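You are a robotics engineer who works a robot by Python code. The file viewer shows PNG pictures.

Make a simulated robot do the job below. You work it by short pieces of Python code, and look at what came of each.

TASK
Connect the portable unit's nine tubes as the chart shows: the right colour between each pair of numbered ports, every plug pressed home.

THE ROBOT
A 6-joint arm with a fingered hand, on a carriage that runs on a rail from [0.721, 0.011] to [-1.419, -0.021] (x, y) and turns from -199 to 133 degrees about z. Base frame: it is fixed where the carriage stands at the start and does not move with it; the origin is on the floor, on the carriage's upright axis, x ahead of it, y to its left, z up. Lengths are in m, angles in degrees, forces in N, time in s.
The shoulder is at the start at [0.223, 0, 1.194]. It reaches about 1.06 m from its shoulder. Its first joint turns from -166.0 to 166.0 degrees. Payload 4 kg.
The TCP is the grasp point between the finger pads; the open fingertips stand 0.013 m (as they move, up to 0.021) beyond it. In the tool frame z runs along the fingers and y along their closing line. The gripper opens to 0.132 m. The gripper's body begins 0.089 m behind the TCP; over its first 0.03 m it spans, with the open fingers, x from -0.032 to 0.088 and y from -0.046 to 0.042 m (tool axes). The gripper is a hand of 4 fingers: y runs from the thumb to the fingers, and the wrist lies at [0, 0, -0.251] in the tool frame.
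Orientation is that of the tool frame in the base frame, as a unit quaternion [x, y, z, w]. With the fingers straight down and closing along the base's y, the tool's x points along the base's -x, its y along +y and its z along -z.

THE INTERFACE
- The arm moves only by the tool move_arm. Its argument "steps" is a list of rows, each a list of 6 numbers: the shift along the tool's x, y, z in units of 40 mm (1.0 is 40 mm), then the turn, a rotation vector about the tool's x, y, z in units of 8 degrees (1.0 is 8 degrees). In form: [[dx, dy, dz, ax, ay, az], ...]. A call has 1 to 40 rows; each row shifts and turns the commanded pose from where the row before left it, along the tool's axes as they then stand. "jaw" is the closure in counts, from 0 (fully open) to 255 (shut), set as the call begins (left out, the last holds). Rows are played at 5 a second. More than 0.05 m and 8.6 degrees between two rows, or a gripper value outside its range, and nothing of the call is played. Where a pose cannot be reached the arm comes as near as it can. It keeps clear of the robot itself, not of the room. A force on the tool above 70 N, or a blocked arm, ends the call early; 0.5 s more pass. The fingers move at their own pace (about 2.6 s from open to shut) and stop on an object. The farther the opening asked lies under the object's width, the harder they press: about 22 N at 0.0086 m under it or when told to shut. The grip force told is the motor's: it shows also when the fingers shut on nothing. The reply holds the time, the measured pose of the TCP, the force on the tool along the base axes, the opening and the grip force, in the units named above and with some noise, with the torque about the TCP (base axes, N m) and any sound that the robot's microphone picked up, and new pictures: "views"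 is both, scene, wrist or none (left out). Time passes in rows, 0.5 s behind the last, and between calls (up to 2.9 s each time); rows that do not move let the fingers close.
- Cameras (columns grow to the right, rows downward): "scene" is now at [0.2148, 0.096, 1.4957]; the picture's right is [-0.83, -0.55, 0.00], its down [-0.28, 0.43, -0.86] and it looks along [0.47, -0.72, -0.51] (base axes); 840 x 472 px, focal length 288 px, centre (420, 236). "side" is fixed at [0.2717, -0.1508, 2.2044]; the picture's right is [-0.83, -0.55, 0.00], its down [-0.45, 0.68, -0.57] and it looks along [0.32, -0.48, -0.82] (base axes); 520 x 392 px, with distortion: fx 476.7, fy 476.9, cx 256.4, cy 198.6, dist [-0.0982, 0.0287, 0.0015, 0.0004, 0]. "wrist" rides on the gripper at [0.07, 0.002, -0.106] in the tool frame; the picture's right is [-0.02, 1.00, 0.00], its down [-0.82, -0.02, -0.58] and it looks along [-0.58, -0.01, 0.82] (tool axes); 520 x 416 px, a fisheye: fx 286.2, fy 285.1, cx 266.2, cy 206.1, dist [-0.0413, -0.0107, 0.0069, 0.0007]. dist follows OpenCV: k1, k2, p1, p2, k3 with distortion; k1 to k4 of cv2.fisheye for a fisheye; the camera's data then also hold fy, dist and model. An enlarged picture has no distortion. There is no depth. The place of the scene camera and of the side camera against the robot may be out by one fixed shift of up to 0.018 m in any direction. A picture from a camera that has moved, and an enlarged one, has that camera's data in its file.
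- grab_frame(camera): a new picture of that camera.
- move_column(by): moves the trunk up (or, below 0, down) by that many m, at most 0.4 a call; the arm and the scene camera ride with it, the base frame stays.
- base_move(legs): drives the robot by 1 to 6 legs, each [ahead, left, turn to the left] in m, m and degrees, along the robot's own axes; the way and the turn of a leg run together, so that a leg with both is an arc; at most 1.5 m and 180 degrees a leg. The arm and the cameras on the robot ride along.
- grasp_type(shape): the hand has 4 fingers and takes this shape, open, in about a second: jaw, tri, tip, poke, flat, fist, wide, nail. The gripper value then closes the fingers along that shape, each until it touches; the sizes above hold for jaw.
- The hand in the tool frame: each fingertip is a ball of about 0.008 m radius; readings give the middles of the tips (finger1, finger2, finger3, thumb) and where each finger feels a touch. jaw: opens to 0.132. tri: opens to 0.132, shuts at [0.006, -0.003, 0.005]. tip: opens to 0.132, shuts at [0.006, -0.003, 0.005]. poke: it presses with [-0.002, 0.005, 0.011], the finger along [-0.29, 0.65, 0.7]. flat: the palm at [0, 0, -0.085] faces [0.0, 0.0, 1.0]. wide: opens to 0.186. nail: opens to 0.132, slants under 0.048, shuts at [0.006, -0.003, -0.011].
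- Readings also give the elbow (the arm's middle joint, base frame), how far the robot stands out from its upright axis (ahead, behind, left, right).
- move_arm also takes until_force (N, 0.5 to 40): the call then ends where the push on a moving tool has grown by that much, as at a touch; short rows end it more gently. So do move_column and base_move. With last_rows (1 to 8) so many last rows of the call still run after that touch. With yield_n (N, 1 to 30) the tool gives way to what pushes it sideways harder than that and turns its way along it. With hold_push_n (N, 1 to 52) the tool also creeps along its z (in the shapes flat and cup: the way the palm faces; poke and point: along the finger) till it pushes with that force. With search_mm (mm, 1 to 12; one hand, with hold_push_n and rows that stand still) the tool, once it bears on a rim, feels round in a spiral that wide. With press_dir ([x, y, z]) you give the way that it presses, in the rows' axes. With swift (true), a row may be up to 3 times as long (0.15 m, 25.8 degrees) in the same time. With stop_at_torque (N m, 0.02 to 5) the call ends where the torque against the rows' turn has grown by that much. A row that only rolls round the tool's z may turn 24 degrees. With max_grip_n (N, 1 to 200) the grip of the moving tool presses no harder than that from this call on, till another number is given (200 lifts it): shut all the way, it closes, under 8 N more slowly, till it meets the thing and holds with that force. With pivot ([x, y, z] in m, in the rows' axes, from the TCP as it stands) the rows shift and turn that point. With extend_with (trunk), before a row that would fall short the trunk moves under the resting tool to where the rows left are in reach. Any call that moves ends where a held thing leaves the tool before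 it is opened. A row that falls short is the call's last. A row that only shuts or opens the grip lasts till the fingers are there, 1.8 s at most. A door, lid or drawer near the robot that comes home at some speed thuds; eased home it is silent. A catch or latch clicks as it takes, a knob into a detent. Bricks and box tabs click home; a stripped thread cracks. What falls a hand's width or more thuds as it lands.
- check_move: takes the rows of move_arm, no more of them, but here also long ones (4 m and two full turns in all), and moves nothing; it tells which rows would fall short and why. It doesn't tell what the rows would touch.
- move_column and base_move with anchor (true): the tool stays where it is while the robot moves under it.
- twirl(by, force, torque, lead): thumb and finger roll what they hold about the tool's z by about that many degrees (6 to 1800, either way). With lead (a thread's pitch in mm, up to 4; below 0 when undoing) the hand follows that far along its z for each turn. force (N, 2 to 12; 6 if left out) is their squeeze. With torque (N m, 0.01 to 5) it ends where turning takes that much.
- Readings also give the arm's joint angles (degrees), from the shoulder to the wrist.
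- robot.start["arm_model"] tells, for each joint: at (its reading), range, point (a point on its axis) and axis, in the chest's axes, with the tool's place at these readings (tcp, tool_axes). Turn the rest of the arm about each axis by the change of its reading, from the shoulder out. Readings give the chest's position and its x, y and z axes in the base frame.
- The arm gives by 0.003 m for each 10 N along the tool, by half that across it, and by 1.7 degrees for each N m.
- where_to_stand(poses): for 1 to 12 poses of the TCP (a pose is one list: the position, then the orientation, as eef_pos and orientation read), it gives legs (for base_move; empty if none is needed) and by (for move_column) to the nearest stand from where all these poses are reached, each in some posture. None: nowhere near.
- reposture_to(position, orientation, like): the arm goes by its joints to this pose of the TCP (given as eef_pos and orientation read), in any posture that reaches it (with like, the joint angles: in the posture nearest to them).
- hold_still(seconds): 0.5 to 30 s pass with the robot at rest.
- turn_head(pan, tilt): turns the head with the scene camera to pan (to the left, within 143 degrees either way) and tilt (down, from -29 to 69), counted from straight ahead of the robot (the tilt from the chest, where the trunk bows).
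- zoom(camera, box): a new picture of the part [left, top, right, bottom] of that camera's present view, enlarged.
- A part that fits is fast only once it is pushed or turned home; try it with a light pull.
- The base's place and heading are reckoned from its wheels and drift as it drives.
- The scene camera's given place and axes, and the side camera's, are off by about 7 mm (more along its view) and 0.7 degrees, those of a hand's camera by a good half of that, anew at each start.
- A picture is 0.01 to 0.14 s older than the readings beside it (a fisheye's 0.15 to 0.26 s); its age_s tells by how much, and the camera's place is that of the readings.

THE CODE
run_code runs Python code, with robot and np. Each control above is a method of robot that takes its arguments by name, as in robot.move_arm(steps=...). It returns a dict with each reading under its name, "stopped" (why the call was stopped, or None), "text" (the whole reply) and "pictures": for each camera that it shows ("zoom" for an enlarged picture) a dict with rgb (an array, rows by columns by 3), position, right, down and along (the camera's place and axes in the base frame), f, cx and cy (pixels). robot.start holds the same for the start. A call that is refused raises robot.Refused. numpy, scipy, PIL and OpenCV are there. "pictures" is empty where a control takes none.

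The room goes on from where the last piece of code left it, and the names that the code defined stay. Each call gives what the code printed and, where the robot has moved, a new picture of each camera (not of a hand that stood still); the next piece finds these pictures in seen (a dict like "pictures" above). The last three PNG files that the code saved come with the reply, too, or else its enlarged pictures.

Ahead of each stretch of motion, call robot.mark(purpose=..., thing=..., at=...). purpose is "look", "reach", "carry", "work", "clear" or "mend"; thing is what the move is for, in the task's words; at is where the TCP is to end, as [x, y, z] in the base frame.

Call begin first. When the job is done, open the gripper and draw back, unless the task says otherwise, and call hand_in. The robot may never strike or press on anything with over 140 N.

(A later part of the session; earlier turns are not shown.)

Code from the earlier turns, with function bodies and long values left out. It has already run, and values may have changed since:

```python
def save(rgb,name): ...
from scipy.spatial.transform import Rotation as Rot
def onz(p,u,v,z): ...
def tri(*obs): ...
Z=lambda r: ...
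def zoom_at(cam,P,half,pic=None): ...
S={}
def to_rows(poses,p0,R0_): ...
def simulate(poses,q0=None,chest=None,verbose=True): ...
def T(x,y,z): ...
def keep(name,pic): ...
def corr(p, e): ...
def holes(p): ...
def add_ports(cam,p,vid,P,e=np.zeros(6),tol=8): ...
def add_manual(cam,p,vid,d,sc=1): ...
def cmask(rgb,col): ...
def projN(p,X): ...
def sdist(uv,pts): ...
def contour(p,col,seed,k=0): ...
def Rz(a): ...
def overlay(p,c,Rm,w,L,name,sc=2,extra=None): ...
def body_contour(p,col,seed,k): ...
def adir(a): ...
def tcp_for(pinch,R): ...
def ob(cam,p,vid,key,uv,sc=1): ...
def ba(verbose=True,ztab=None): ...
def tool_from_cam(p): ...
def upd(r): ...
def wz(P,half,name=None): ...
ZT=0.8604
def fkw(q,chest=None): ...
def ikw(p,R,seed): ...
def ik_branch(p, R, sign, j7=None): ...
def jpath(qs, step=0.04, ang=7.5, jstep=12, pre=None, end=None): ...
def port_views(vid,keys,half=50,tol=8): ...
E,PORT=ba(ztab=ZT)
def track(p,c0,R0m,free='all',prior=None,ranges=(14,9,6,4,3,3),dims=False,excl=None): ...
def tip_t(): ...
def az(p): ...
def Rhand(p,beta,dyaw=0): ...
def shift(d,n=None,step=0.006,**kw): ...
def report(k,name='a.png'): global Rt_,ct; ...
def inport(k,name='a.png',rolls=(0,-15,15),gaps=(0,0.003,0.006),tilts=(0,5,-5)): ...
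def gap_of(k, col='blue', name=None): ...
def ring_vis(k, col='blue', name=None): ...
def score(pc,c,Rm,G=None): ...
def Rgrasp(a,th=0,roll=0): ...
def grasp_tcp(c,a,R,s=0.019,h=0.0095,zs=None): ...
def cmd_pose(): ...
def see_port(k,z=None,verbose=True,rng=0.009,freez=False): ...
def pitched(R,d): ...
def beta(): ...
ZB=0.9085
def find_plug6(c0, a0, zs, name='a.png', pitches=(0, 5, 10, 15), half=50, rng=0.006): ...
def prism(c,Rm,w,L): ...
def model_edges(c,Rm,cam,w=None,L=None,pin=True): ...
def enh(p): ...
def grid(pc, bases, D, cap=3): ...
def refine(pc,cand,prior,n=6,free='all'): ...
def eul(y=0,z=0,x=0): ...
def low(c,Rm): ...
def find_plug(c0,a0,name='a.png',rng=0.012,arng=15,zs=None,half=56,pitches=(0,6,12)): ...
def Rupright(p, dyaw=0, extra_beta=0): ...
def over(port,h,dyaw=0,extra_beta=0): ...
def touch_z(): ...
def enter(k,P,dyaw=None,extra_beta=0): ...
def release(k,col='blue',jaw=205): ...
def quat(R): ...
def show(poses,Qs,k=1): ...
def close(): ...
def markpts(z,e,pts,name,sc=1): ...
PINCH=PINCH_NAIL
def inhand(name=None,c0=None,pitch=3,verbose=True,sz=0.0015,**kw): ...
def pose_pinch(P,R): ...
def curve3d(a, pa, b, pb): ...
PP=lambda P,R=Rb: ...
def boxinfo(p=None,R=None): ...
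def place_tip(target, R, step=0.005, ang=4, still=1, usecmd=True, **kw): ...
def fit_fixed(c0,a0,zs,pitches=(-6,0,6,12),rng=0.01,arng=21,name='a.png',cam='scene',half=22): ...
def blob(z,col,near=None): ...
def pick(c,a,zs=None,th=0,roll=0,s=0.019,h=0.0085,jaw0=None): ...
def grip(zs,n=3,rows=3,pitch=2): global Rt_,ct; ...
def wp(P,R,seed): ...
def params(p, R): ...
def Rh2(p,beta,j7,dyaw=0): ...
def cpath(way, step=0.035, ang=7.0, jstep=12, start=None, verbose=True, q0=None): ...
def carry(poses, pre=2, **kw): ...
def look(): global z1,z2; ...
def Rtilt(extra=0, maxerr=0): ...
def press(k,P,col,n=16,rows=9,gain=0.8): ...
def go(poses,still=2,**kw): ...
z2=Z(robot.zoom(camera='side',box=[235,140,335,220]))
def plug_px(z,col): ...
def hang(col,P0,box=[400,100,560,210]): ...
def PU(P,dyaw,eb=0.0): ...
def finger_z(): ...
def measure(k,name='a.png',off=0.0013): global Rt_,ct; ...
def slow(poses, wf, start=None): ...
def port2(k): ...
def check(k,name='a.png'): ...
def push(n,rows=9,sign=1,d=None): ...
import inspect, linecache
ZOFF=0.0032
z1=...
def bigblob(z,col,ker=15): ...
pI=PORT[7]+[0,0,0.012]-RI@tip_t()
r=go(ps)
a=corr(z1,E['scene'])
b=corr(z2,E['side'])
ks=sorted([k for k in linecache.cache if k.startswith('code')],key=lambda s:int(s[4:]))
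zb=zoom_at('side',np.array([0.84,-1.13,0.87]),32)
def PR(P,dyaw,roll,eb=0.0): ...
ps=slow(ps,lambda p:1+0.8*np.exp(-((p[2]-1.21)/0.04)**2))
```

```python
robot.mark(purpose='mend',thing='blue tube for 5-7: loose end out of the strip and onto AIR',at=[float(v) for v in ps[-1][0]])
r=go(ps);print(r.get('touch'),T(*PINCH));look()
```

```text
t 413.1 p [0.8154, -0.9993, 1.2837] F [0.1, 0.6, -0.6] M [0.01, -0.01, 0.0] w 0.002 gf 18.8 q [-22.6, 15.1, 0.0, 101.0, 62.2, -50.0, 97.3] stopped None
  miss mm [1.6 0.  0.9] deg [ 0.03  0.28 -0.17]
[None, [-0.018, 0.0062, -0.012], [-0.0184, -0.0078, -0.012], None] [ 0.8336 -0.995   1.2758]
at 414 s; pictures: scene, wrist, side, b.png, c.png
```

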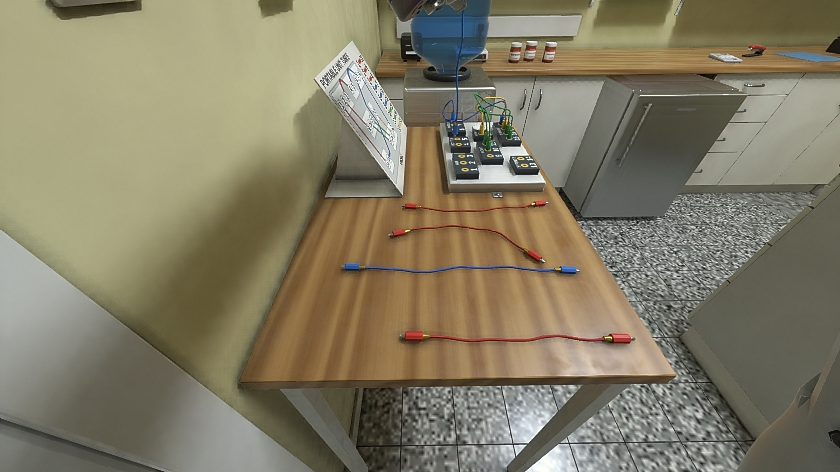

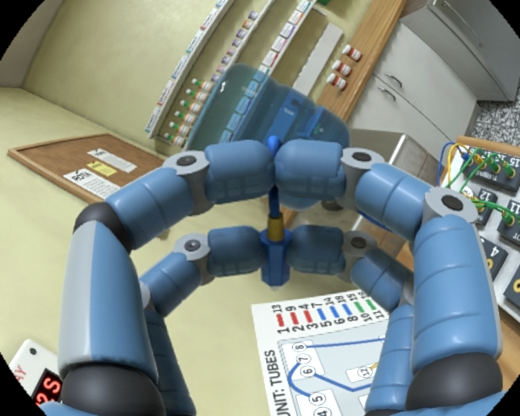

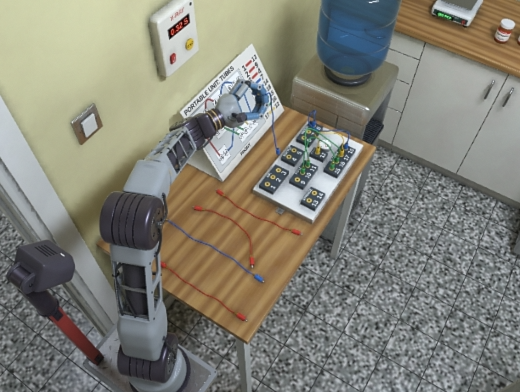

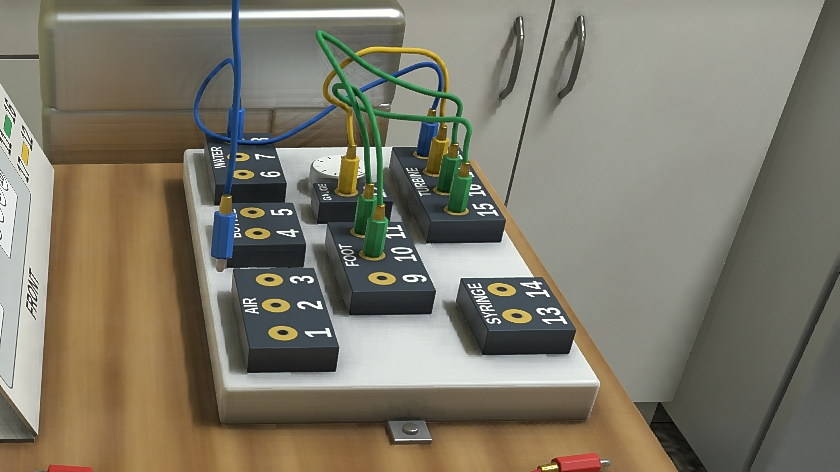

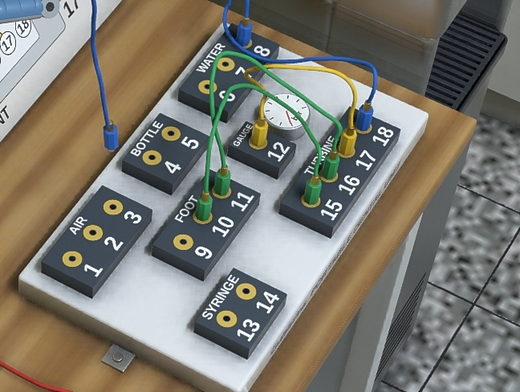

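```python
def hang2(col,P0,n=4,half=22,ker=(15,13)):
    L=[]
    for i in range(n):
        za=zoom_at('scene',np.array(P0),half);c=bigblob(za,col,ker[0]);zb=zoom_at('side',np.array(P0),half);cb=bigblob(zb,col,ker[1])
        if c is None or cb is None:continue
        X,res=tri((corr(za,E['scene']),*c),(corr(zb,E['side']),*cb));L.append(np.r_[X,res[0]])
    L=np.array(L);print(L.round(4));return L[:,:3].mean(0),za,zb
X,za,zb=hang2('blue',[0.805,-1.01,0.965],n=5,half=16);print(X,X-T(*PINCH))
save(za['rgb'],'a.png')
zb=zoom_at('side',T(*PINCH),40);save(zb['rgb'],'b.png')
S['wpic']=robot.grab_frame(camera='wrist')['pictures']['wrist']
save(Z(robot.zoom(camera='wrist',box=[230,90,520,322]))['rgb'],'c.png')
```

```text
[[ 0.8121 -1.0149  0.96    0.0019]
 [ 0.8072 -1.0574  0.9608  0.0017]
 [ 0.8019 -1.0638  0.9635  0.001 ]
 [ 0.7991 -1.0266  0.9737  0.0026]
 [ 0.8017 -0.9892  0.9772  0.0027]]
[ 0.8044 -1.0304  0.967 ] [-0.0292 -0.0353 -0.3087]
at 418 s; pictures: a.png, b.png, c.png
```

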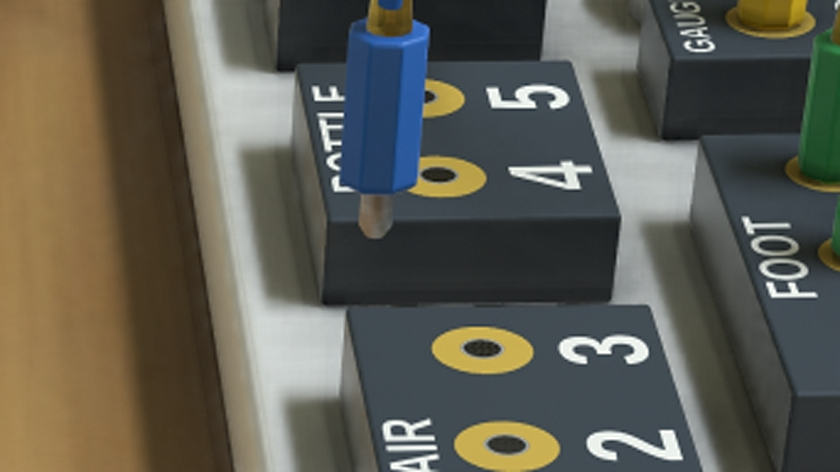

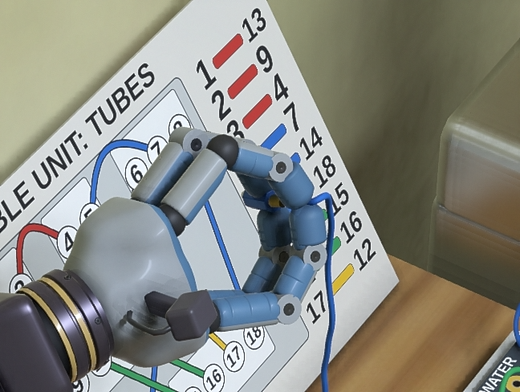

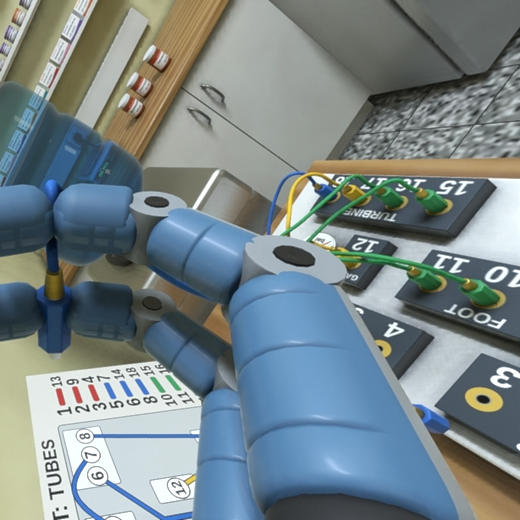

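```python
ps,Qs=cpath([PR([0.82,-0.968,1.279],-28,100)],step=0.03,ang=7)
simulate(ps)
r=go(ps);print(r.get('touch'),T(*PINCH))
r=upd(robot.hold_still(seconds=8))
X,za,zb=hang2('blue',[0.78,-0.99,0.955],n=5,half=18);print(X,X-T(*PINCH))
save(za['rgb'],'a.png')
zb=zoom_at('side',T(*PINCH),40);save(zb['rgb'],'b.png')
```

```text
n 8 ok True err 0.0 
 min [-23.  11. 101.  58. -50.  97.] max [-21.  15. 108.  62. -49. 142.] maxstep [0. 1. 1. 1. 0. 8.] end [-21.  11. 108.  58. -49. 142.]
n 8 ok True err 0.0 
 min [-23.  11. 101.  58. -50.  97.] max [-21.  15. 108.  62. -49. 142.] maxstep [0. 1. 1. 1. 0. 8.] end [-21.  11. 108.  58. -49. 142.]
t 423.2 p [0.7995, -0.9731, 1.2727] F [0.3, 0.2, 0.1] M [0.02, -0.01, -0.02] w 0.002 gf 18.3 q [-21.5, 11.2, 0.0, 107.9, 57.9, -49.4, 142.6] stopped None
  miss mm [0.3 0.6 0.1] deg [-0.07 -0.21  0.01]
[None, [-0.018, 0.0057, -0.0122], [-0.0176, -0.007, -0.0124], None] [ 0.8203 -0.9674  1.2792]
[[ 0.7818 -0.9645  0.973   0.0099]
 [ 0.7892 -0.9781  0.9427  0.0006]
 [ 0.7928 -0.986   0.947   0.0007]
 [ 0.7952 -1.0032  0.9339  0.002 ]
 [ 0.7874 -0.9914  0.9694  0.0094]]
[ 0.7893 -0.9846  0.9532] [-0.0311 -0.0173 -0.3259]
at 433 s; pictures: scene, wrist, side, a.png, b.png
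```

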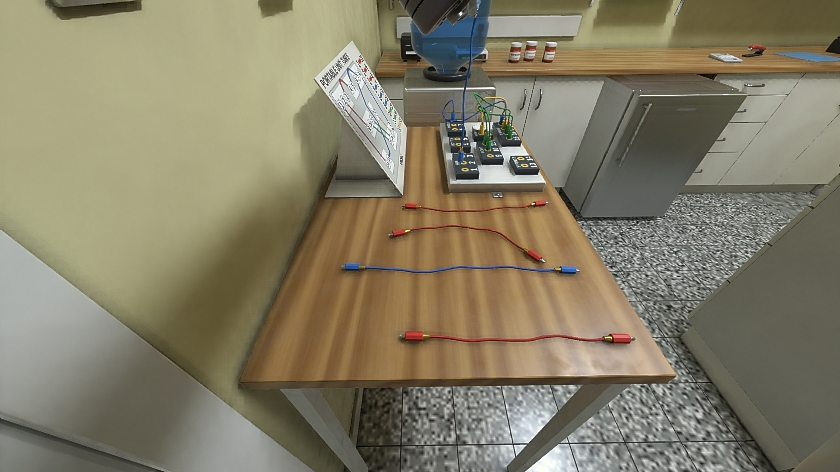

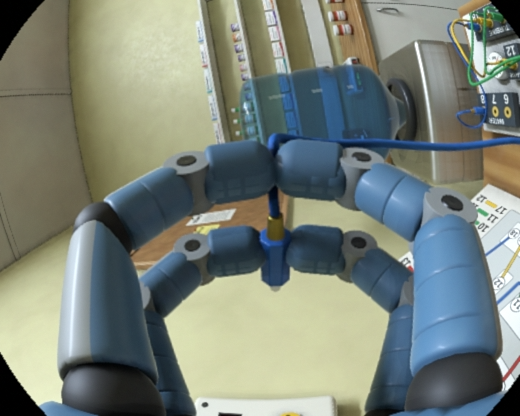

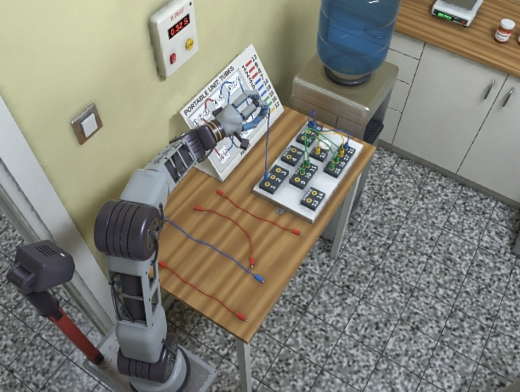

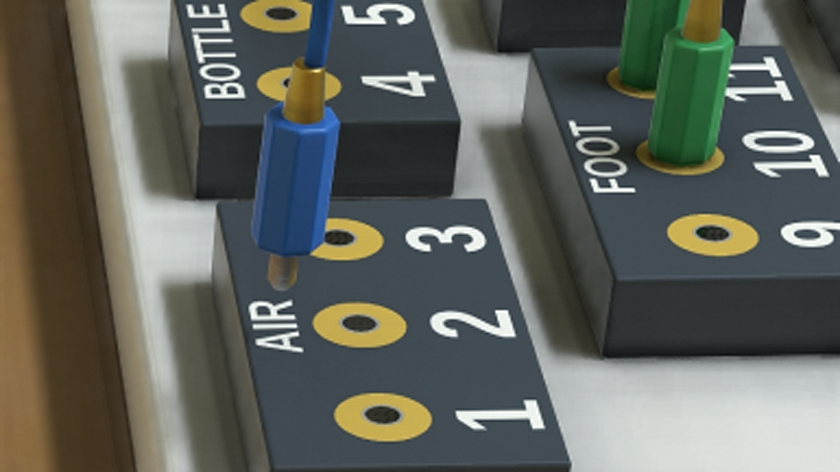

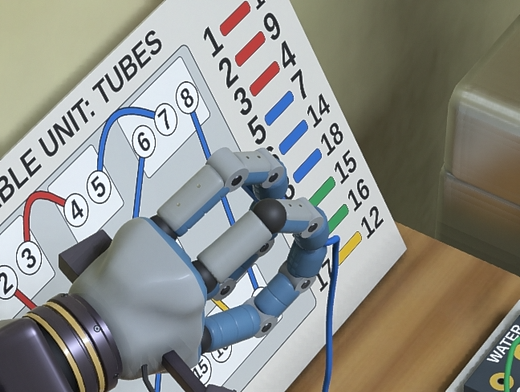

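```python
def sway(col,P0,zc,n=8,half=22,ker=15):
    L=[]
    for i in range(n):
        za=zoom_at('scene',np.array(P0),half);c=bigblob(za,col,ker)
        if c is not None:L.append(onz(corr(za,E['scene']),*c,zc))
    L=np.array(L);print(L[:,:2].round(3).tolist(),'mid',((L.max(0)+L.min(0))/2).round(4),'amp',((L.max(0)-L.min(0))/2).round(4));return L
L=sway('blue',[0.79,-0.99,0.95],0.95,n=10)
X,za,zb=hang2('blue',[0.79,-0.99,0.95],n=6,half=18);print(X,X-T(*PINCH))
```

```text
[[0.777, -1.057], [0.787, -0.981], [0.791, -0.98], [0.794, -0.98], [0.793, -0.994], [0.798, -0.965]] mid [ 0.7873 -1.0112  0.95  ] amp [0.0105 0.0458 0.    ]
[[ 0.7925 -1.0042  0.9305  0.0018]
 [ 0.7833 -0.9823  0.9713  0.0104]
 [ 0.7815 -0.9763  0.9671  0.0091]
 [ 0.7844 -0.9792  0.9486  0.0019]
 [ 0.788  -0.9807  0.948   0.0002]
 [ 0.7925 -0.9907  0.9456  0.0007]]
[ 0.787  -0.9856  0.9519] [-0.0334 -0.0182 -0.3273]
at 438 s; pictures: 1075_zoom.png, 1077_zoom.png, 1079_zoom.png
```

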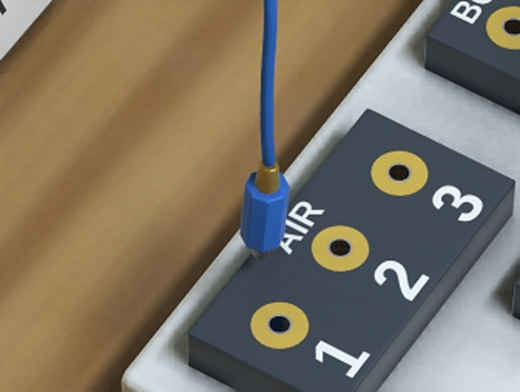

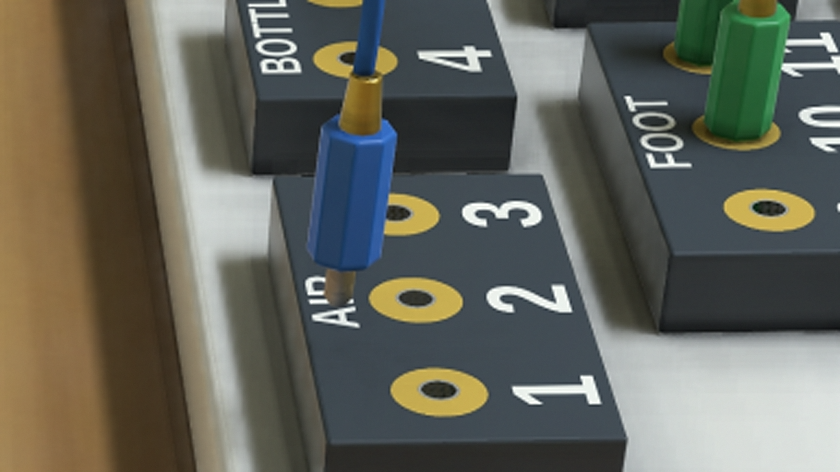

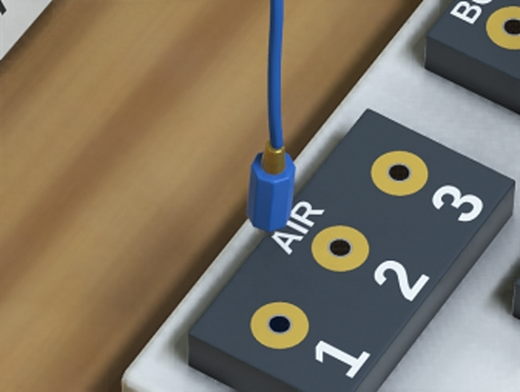

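```python
R0h=S['R'].copy();P0=T(*PINCH)
ps=[(pose_pinch(P0+d,R0h),R0h) for d in ([-0.003,0,0],[-0.008,0,-0.001],[-0.013,-0.001,-0.003],[-0.018,-0.001,-0.006],[-0.022,-0.002,-0.011],[-0.023,-0.003,-0.017],[-0.023,-0.008,-0.023])]
ps2,Qs=cpath([PR([0.797,-1.0,1.243],-28,100),PR([0.80,-1.05,1.214],-28,100),PR([0.808,-1.11,1.178],-29,96)],start=ps[-1],step=0.02,q0=S['q'])
ps+=ps2;simulate(ps)
robot.mark(purpose='carry',thing='blue tube, first plug to port 7',at=[float(v) for v in pI])
r=go(ps);print(r.get('touch'),T(*PINCH));look()
```

```text
n 10 ok True err 0.0 
 min [-22.  11.  89.  53. -51. 142.] max [-16.  34. 109.  58. -49. 148.] maxstep [3. 3. 3. 4. 1. 5.] end [-16.  34.  89.  54. -50. 143.]
n 17 ok True err 0.0 
 min [-22.  11.  89.  53. -51. 142.] max [-16.  34. 110.  58. -48. 148.] maxstep [1. 3. 3. 1. 1. 2.] end [-16.  34.  89.  54. -50. 143.]
t 441.7 p [0.7875, -1.1122, 1.1744] F [-0.2, -0.5, 0.6] M [0.01, -0.01, 0.01] w 0.002 gf 18.2 q [-16.4, 33.7, 0.0, 89.0, 53.7, -50.2, 143.7] stopped None
  miss mm [ 0.3  1.6 -0.1] deg [-0.23 -0.2   0.28]
[None, [-0.0175, 0.0063, -0.0119], [-0.0179, -0.0069, -0.0119], None] [ 0.8083 -1.1083  1.1779]
at 442 s; pictures: scene, wrist, side, b.png, c.png
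```

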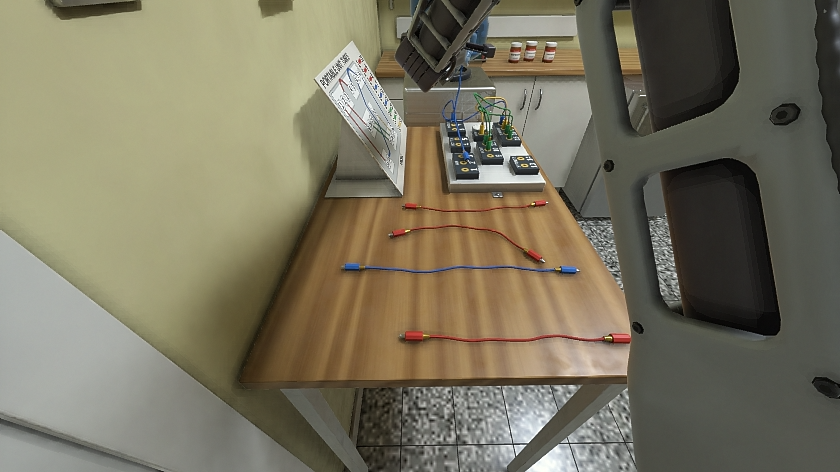

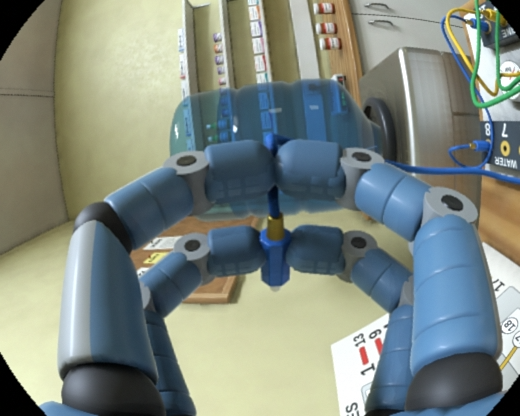

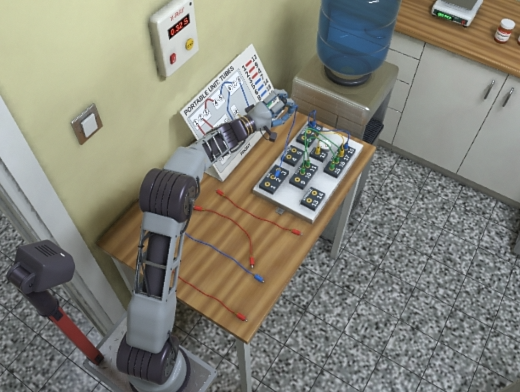

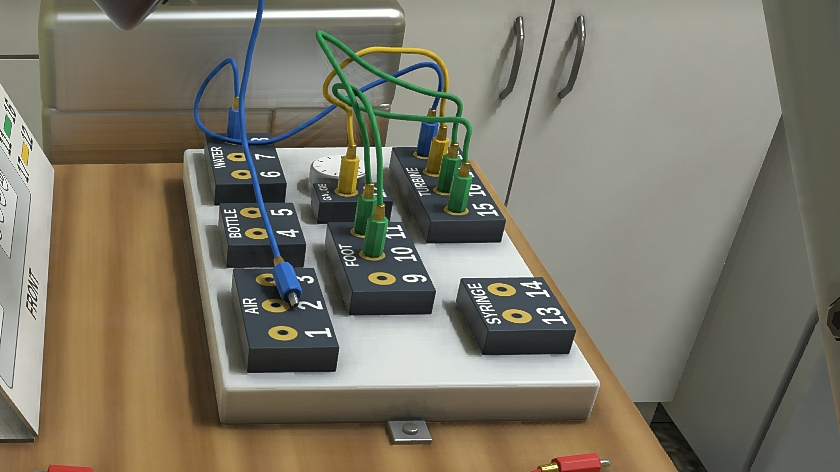

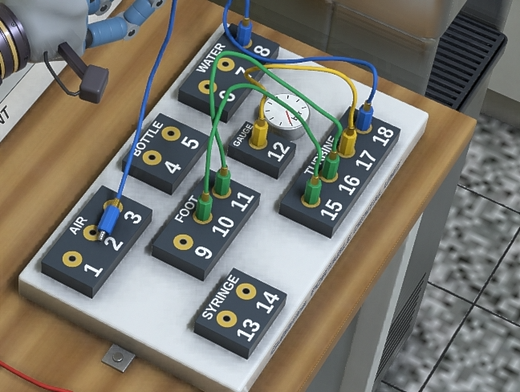

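```python
P7=np.array([0.7847,-1.2622,0.9085])
RI=Rupright(PORT[7],-30,1.5);pI=P7+[0,0,0.012]-RI@tip_t()
ps,Qs=cpath([PR([0.82,-1.17,1.135],-30,97),PR([0.822,-1.222,1.095],-30,88),PR([0.812,-1.25,1.062],-30,55),PR([0.797,-1.26,1.02],-30,22),(pI+[0,0,0.018],RI)],step=0.02,ang=7)
simulate(ps)
r=go(ps);print(r.get('touch'),T(*PINCH))
P=measure(7,off=ZOFF+0.001);look()
```

```text
n 22 ok True err 0.0 
 min [-16.  34.  47.  54. -50.  39.] max [-13.  70.  89.  61. -45. 144.] maxstep [0. 3. 4. 1. 1. 8.] end [-13.  70.  47.  61. -46.  39.]
n 22 ok True err 0.0 
 min [-16.  34.  47.  54. -50.  39.] max [-13.  70.  89.  61. -45. 144.] maxstep [0. 3. 4. 1. 1. 8.] end [-13.  70.  47.  61. -46.  39.]
from commanded pose [-0.7 -1.9  0.1]
t 446.7 p [0.7773, -1.2699, 0.9863] F [-0.1, 0.6, 0.5] M [0.02, 0.0, 0.0] w 0.002 gf 17.8 q [-13.3, 69.8, 0.0, 46.2, 61.1, -46.1, 37.9] stopped None
  miss mm [-1.2 -0.5  0.3] deg [ 0.19  0.27 -0.14]
[None, [-0.0179, 0.0056, -0.0117], [-0.0181, -0.0062, -0.0125], None] [ 0.7834 -1.2613  0.9686]
finger z -0.0126 touch z -0.0116 prior -0.0095
in hand: centre [-0.0249 -0.0023 -0.0094] pitch -2.3 side 0.3 roll -0.3 tip [-0.0474 -0.0022 -0.0103] score 622 med 0.29
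port 7 [ 0.7844 -1.2638  0.9085] off mm [ 0.9 -0.7  0. ] ring d 17.95 n 372 by size [ 0.8 -0.9 -0.4]
tip-port mm [-0.8  1.4 30.7] axis [ 0.006  0.033 -0.999] beta -0.4
at 447 s; pictures: scene, wrist, side, a.png, b.png, c.png
```

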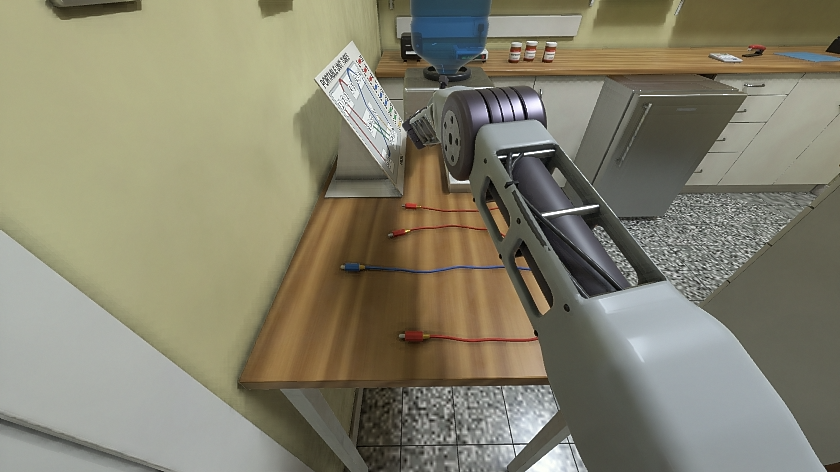

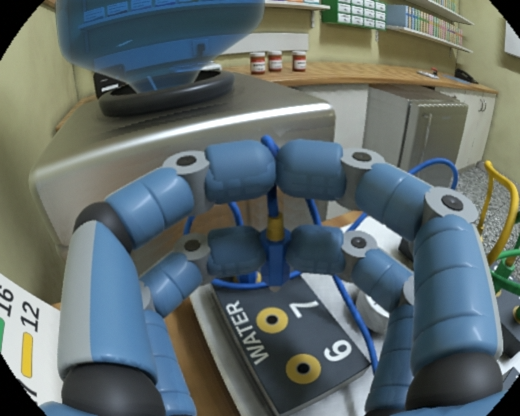

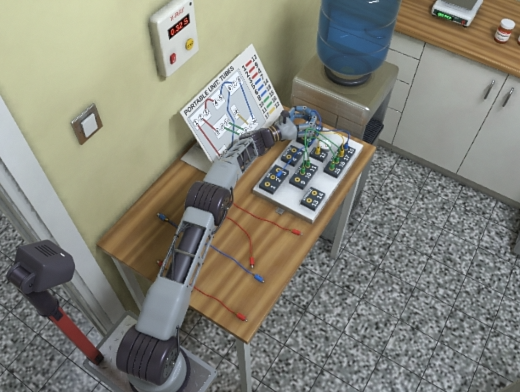

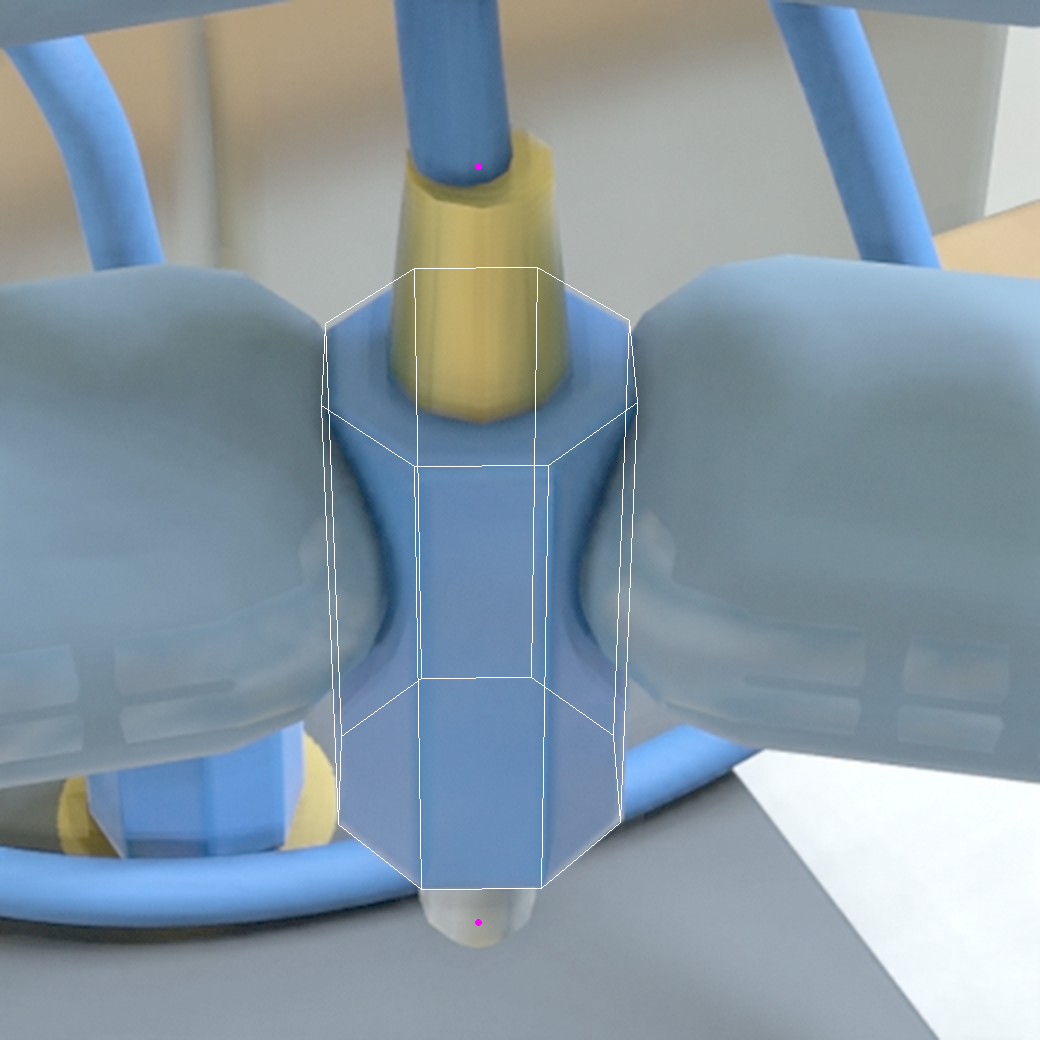

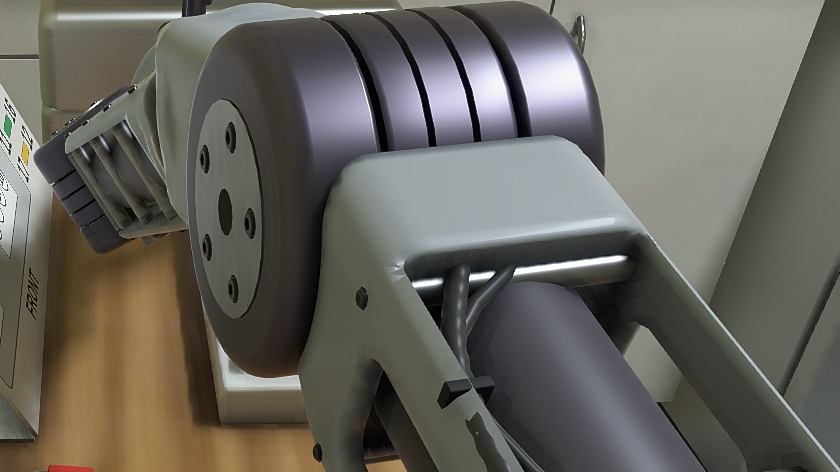

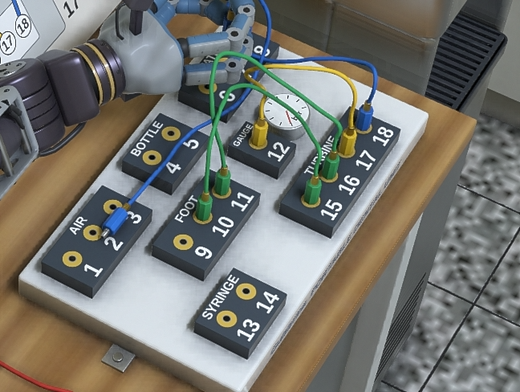

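```python
r=place_tip(P+[0,0,0.002],Rtilt(1.8),step=0.008,still=2)
P=check(7);print(r.get('touch'))
```

```text
t 447.9 p [0.7775, -1.2711, 0.9576] F [-0.1, -0.7, 0.6] M [-0.01, 0.03, 0.02] w 0.002 gf 18.5 q [-13.2, 72.3, 0.0, 45.2, 60.1, -46.7, 40.1] stopped None
  miss mm [-0.5 -1.1 -0.4] deg [ 0.14 -0.14  0.01]
port 7 [ 0.7844 -1.265   0.9085] off mm [ 0.9 -2.   0. ] ring d 17.87 n 325 by size [ 0.7 -2.6 -0.8]
tip-port mm [-0.2  0.7  2.2] ahead -0.6 left -0.5 axis [ 0.016  0.031 -0.999] beta -0.3
[None, [-0.018, 0.0057, -0.0117], [-0.0173, -0.0069, -0.0117], None]
at 448 s; pictures: scene, wrist, side, a.png
```

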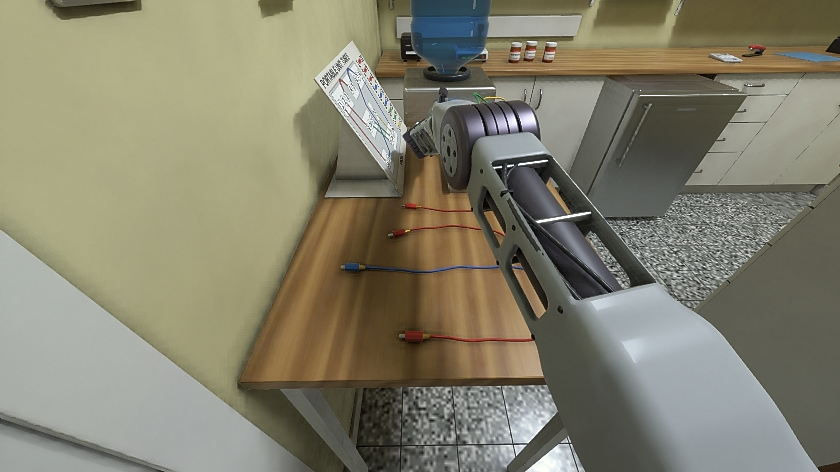

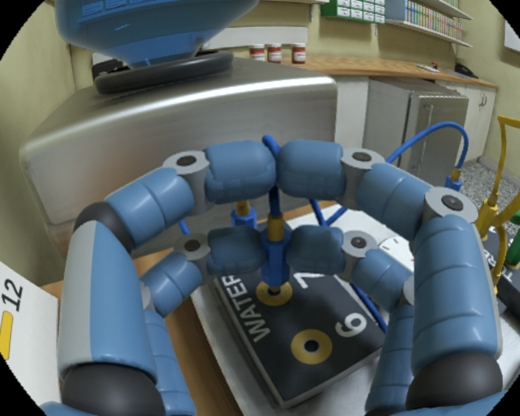

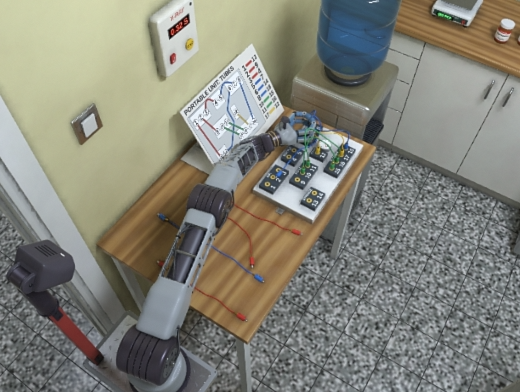

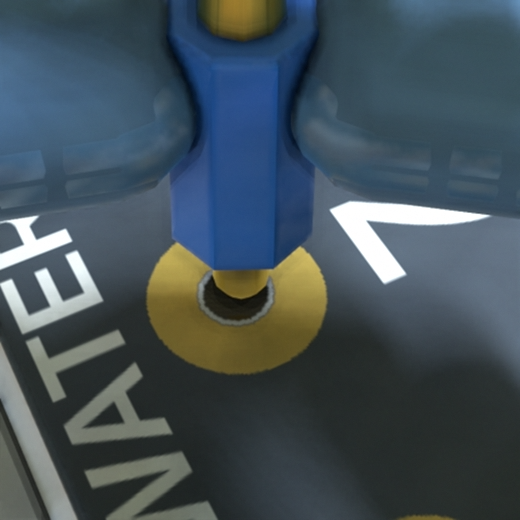

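```python
r=press(7,P,'blue',gain=0.9);print(r.get('heard'))
```

```text
t 449.9 p [0.7778, -1.2721, 0.9451] F [-0.4, 0.1, 13.4] M [0.12, -0.08, 0.02] w 0.0019 gf 18.0 q [-13.3, 74.1, 0.0, 43.8, 59.4, -47.3, 41.1] stopped None
  mean [0.23, 0.17, 9.73] heard snap
tip-port mm [  1.6   1.  -11.1] [None, [-0.0172, 0.0058, -0.0117], [-0.0174, -0.0077, -0.0124], None]
snap
at 450 s; pictures: scene, wrist, side, b.png
```

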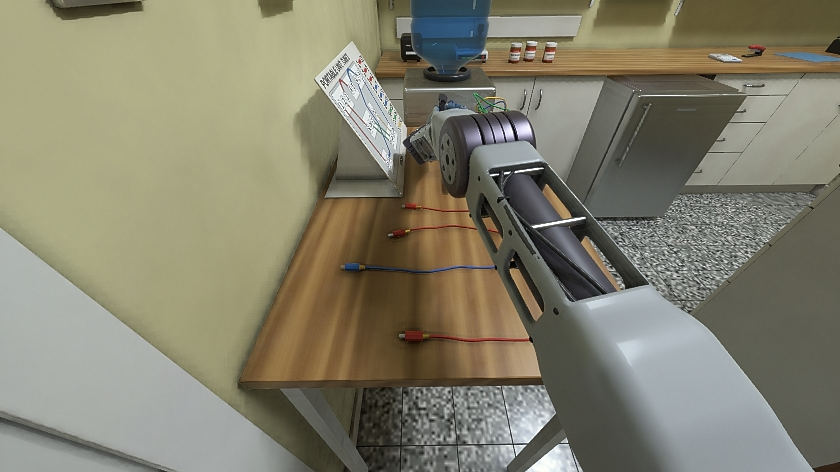

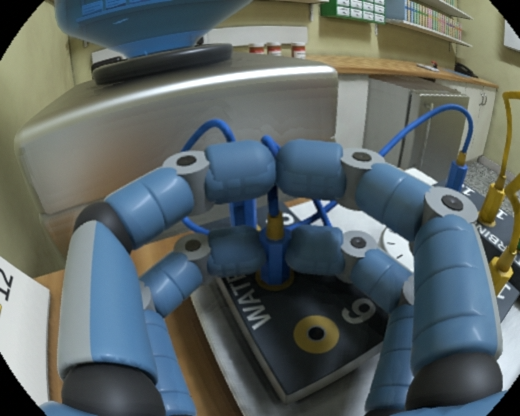

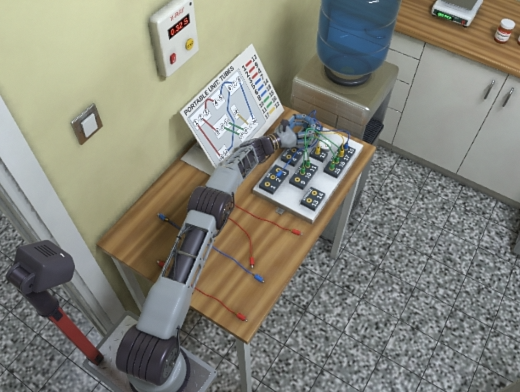

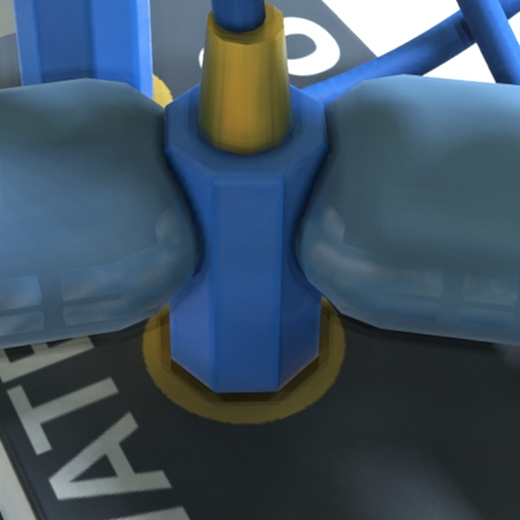

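```python
release(7,'blue',jaw=214)
zb=zoom_at('side',np.array([0.645,-0.70,ZT]),22);save(zb['rgb'],'b.png')
zc=zoom_at('side',np.array([0.77,-1.035,ZB]),22);save(zc['rgb'],'c.png')
am=robot.start['arm_model'];print([(j.get('range')) for j in am['joints']] if isinstance(am,dict) and 'joints' in am else am)
```

```text
spring mm [1.1 0.4 9.1]
t 450.4 p [0.7785, -1.2718, 0.9453] F [-0.4, -2.4, 2.2] M [-0.01, -0.01, -0.01] w 0.0019 gf 17.8 q [-13.3, 73.8, 0.0, 44.4, 59.2, -47.3, 41.3] stopped None
  moved mm [-1.6 -0.2 -0.1] asked [0.5 0.2 7.6]
t 452.1 p [0.7785, -1.2719, 0.9453] F [-0.5, 0.2, -0.2] M [0.02, 0.01, -0.02] w 0.0212 gf 0.0 q [-13.3, 73.8, 0.0, 44.4, 59.2, -47.4, 41.3] stopped None
heard None
ring showing mm 3.3 [3.1 3.3 3.4 3.3 3.1 4.1 4.8]
{'at': [83.11, 19.06, 0.0, 107.05, -0.51, 53.88, -172.46], 'range': [[-164.0, 164.0], [-84.0, 118.0], [0.0, 0.0], [2.0, 147.0], [-164.0, 164.0], [-115.0, 115.0], [-172.0, 172.0]], 'point': [[0.0, 0.0, -0.1625], [0.0, 0.0, 0.0], [0.005, -0.0412, 0.1202], [0.0211, -0.175, 0.3877], [0.0356, -0.295, 0.3491], [0.0604, -0.5, 0.1985], [0.0599, -0.5001, 0.1285]], 'axis': [[0.0, 0.0, -1.0], [0.9928, 0.1199, 0.0], [0.0, 0.0, 0.0], [0.9928, 0.1199, 0.0], [0.0969, -0.8021, -0.5893], [0.9921, 0.1252, -0.0072], [-0.0072, -0.001, -1.0]], 'slides': [False, False, False, False, False, False, False], 'tcp': [0.0586, -0.5003, -0.0529], 'tool_axes': [[-1.0, 0.0061, 0.0072], [0.0061, 1.0, -0.001], [-0.0072, -0.001, -1.0]]}
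at 452 s; pictures: scene, wrist, side, a.png, b.png, c.png
```

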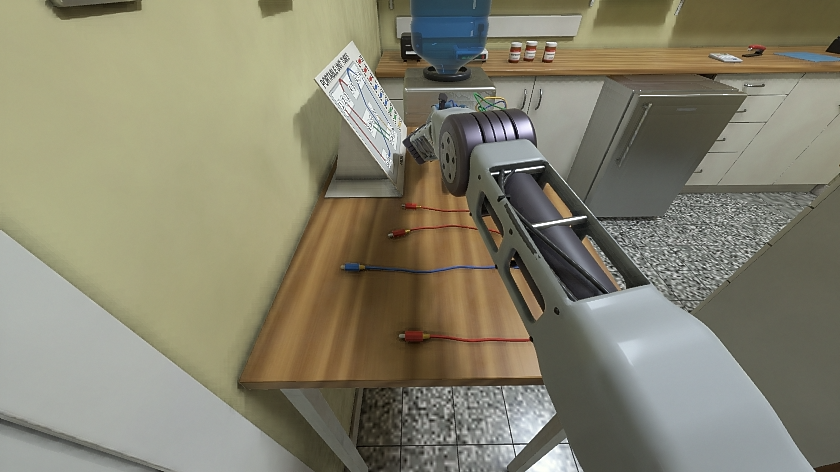

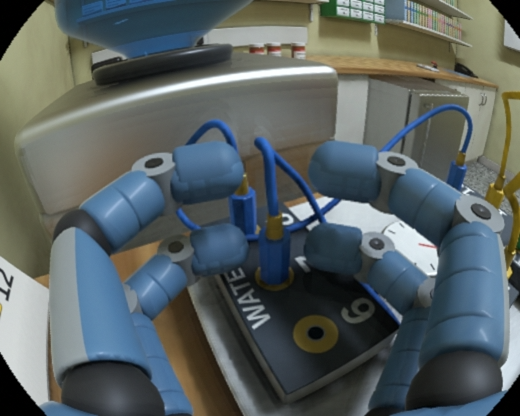

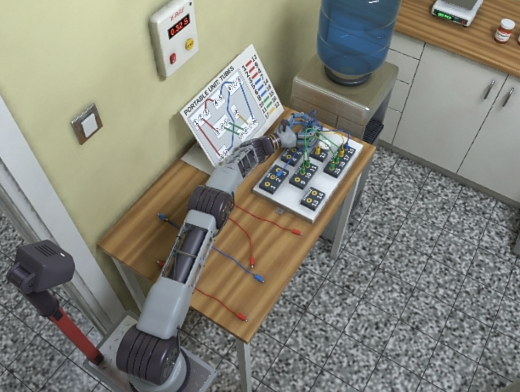

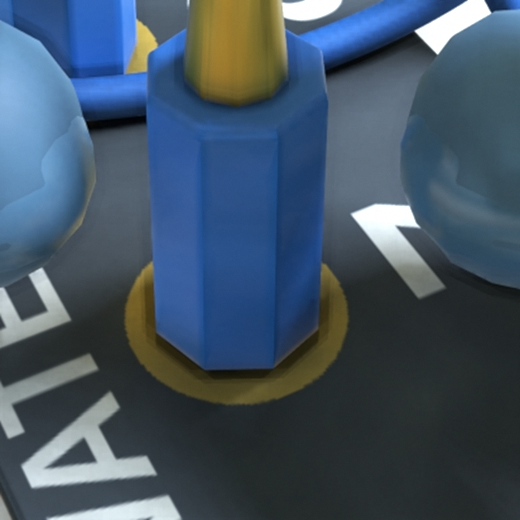

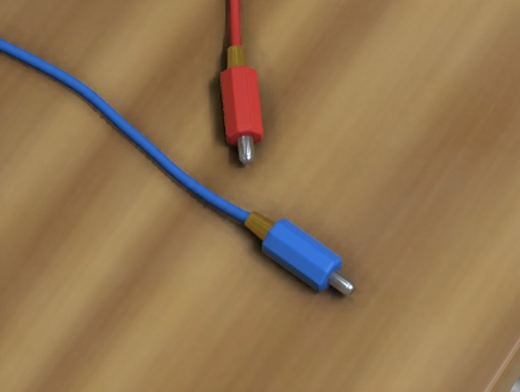

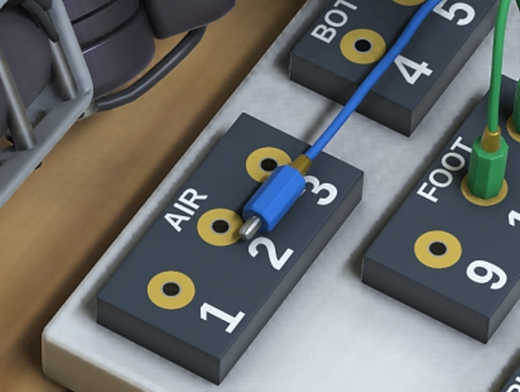

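```python
b=corr(zb,E['side']);h=ZT+0.0065
pts=dict(btip=(352,290),bcen=(301,255),bcol=(249,218),btube1=(170,168),btube2=(90,92),rtip=(247,165),rcen=(242,104),rcol=(236,47))
for k,v in pts.items():print(k,onz(b,*v,h))
c=corr(zc,E['side'])
for k,v in dict(tip=(245,238),cen=(274,198),col=(306,159),p2=(220,227),p3=(268,164)).items():print(k,onz(c,*v,ZB+(0 if k[0]=='p' else 0.0065)))
tB=Z(robot.zoom(camera='scene',box=[290,185,650,360]));save(tB['rgb'],'a.png')
print(S['r']['fingertips'])
```

```text
btip [ 0.5976 -0.6829  0.8669]
bcen [ 0.6196 -0.684   0.8669]
bcol [ 0.6426 -0.6856  0.8669]
btube1 [ 0.6765 -0.686   0.8669]
btube2 [ 0.7173 -0.6947  0.8669]
rtip [ 0.6547 -0.7021  0.8669]
rcen [ 0.6697 -0.721   0.8669]
rcol [ 0.6843 -0.7387  0.8669]
tip [ 0.7655 -1.0077  0.915 ]
cen [ 0.7667 -1.0304  0.915 ]
col [ 0.7666 -1.0536  0.915 ]
p2 [ 0.7789 -1.0111  0.9085]
p3 [ 0.7802 -1.0477  0.9085]
[[0.0177, 0.0195, -0.0113], [-0.0192, 0.0189, -0.0114], [-0.0178, -0.0195, -0.0113], [0.0192, -0.0187, -0.0113]]
at 452 s; pictures: a.png
```

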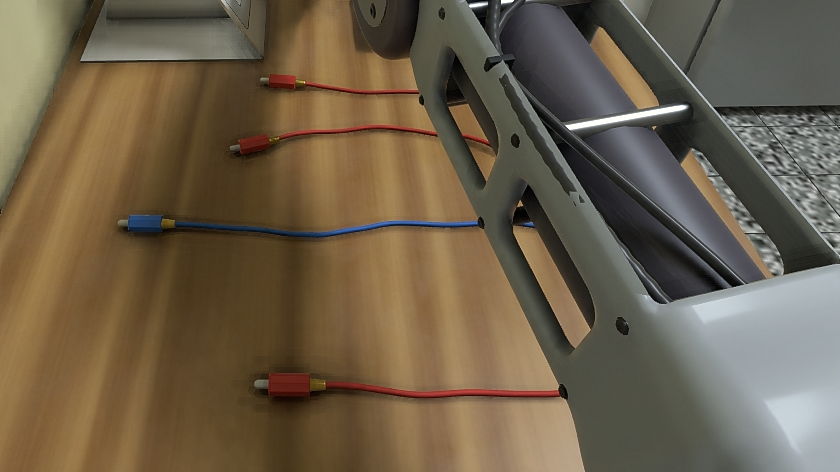

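```python
a=corr(tB,E['scene']);h=ZT+0.0065
t_,c_,k_=[onz(a,*v,h)+[0.0012,0.001,0] for v in ((118,224),(146,222.5),(175,224))]
cG=c_;aG=np.degrees(np.arctan2(*(t_-k_)[1::-1]))%360;print(t_,c_,k_,aG)
Rg=Rgrasp(aG,0);pg=grasp_tcp(cG,aG,Rg,h=0.008,zs=ZT)
w0=(T(0.014,0,-0.035),S['R'])
R1=pitched(S['R'],6)
ps,Qs=cpath([w0,(S['p']+[0.035,0.09,0.075],R1),([0.85,-1.06,1.11],25,10,-18),([0.89,-0.91,1.11],55,-50,-5),([0.94,-0.77,1.04],80,-110,0),(pg+[0,0,0.075],Rg),(pg+[0,0,0.04],Rg)],step=0.04,ang=7.5)
show(ps,Qs,2);print(len(ps))
c=robot.check_move(steps=to_rows(ps,S['p'],S['R'])[:40]);print(c['text'][:300])
```

```text
[ 1.0365 -0.6892  0.8669] [ 1.0145 -0.6909  0.8669] [ 0.9911 -0.6894  0.8669] 0.20216648048358224
n 82 ok False err 0.0 
 min [ -36.   11.   44.   57.  -57. -287.] max [-13.  74. 113. 180. -17.  47.] maxstep [ 2.  7.  9. 14.  4. 21.] end [-36.  21. 113. 180. -45.  36.]
[ 0.783 -1.262  0.948] b -1 [-14.  72.  48.  58. -49.  43.]
[ 0.803 -1.211  0.985] b 1 [-16.  60.  65.  59. -52.  47.]
[ 0.82  -1.158  1.041] b 9 [-19.  47.  78.  67. -48.  38.]
[ 0.829 -1.131  1.069] b 13 [-19.  41.  83.  70. -43.  21.]
[ 0.834 -1.116  1.084] b 15 [-19.  37.  86.  71. -38.   5.]
[ 0.837 -1.103  1.096] b 17 [-19.  33.  89.  73. -34. -11.]
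[ 0.841 -1.09   1.104] b 20 [-18.  31.  91.  75. -30. -28.]
[ 0.846 -1.075  1.109] b 22 [-18.  28.  93.  78. -26. -46.]
[ 0.852 -1.053  1.11 ] b 26 [-18.  25.  95.  86. -22. -68.]
[ 0.859 -1.027  1.11 ] b 31 [-17.  21.  97. 104. -18. -99.]
[ 0.866 -0.998  1.11 ] b 37 [ -17.   18.   98.  131.  -17. -139.]
[ 0.874 -0.969  1.11 ] b 43 [ -17.   16.   99.  155.  -21. -175.]
[ 0.881 -0.94   1.11 ] b 49 [ -17.   14.   98.  167.  -28. -200.]
[ 0.89  -0.911  1.11 ] b 55 [ -18.   13.   98.  173.  -35. -219.]
[ 0.898 -0.884  1.106] b 60 [ -19.   12.   98.  176.  -40. -234.]
[ 0.907 -0.858  1.096] b 65 [ -20.   11.   99.  178.  -45. -249.]
[ 0.916 -0.832  1.083] b 69 [ -22.   11.   99.  179.  -49. -262.]
[ 0.925 -0.807  1.067] b 74 [ -23.   11.  101.  180.  -52. -275.]
[ 0.936 -0.779  1.048] b 79 [ -25.   12.  102.  180.  -55. -287.]
[ 0.951 -0.751  1.023] b 82 [ -28.   13.  105.  180.  -55. -278.]
[ 0.956 -0.742  1.016] b 84 [ -29.   13.  105.  180.  -55. -262.]
[ 0.96  -0.735  1.012] b 84 [ -30.   13.  106.  180.  -56. -246.]
[ 0.963 -0.73   1.009] b 85 [ -31.   13.  106.  180.  -56. -231.]
[ 0.966 -0.726  1.007] b 86 [ -31.   13.  106.  180.  -56. -215.]
[ 0.968 -0.722  1.005] b 86 [ -32.   14.  106.  180.  -56. -200.]
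[ 0.97  -0.718  1.003] b 87 [ -32.   14.  106.  180.  -57. -185.]
[ 0.972 -0.715  1.002] b 87 [ -33.   14.  106.  180.  -57. -169.]
[ 0.974 -0.712  1.001] b 87 [ -33.   14.  106.  180.  -57. -154.]
[ 0.976 -0.71   0.999] b 88 [ -33.   14.  107.  180.  -57. -139.]
[ 0.978 -0.707  0.998] b 88 [ -34.   14.  107.  180.  -57. -123.]
[ 0.979 -0.705  0.996] b 88 [ -34.   14.  107.  180.  -57. -108.]
[ 0.981 -0.703  0.995] b 88 [-34.  14. 107. 180. -57. -93.]
[ 0.982 -0.701  0.993] b 89 [-34.  14. 107. 180. -57. -78.]
[ 0.983 -0.699  0.991] b 89 [-35.  14. 107. 180. -57. -62.]
[ 0.984 -0.697  0.988] b 89 [-35.  15. 107. 180. -57. -47.]
[ 0.985 -0.696  0.985] b 89 [-35.  15. 108. 180. -57. -32.]
[ 0.987 -0.694  0.981] b 89 [-35.  15. 108. 180. -57. -17.]
[ 0.988 -0.693  0.976] b 90 [-35.  15. 108. 180. -56.  -2.]
[ 0.989 -0.691  0.968] b 90 [-36.  16. 109. 180. -55.  13.]
[ 0.99  -0.69   0.955] b 90 [-36.  17. 110. 180. -53.  29.]
[ 0.99  -0.689  0.909] b 90 [-36.  20. 113. 180. -47.  36.]
82
would fall short: row 24, 25, 26, 27, 28, 29, 30, 31, 32, 33, 34, 35, 36, 37, 38 (row 24: joint 6 at its end (1 is at the shoulder); short by 0.015 m and 8.0 degrees; another posture of the arm reaches the last pose; with extend_with the robot looks for a place from which the rows are in reach)
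fing
at 452 s; pictures: scene, wrist, side
```

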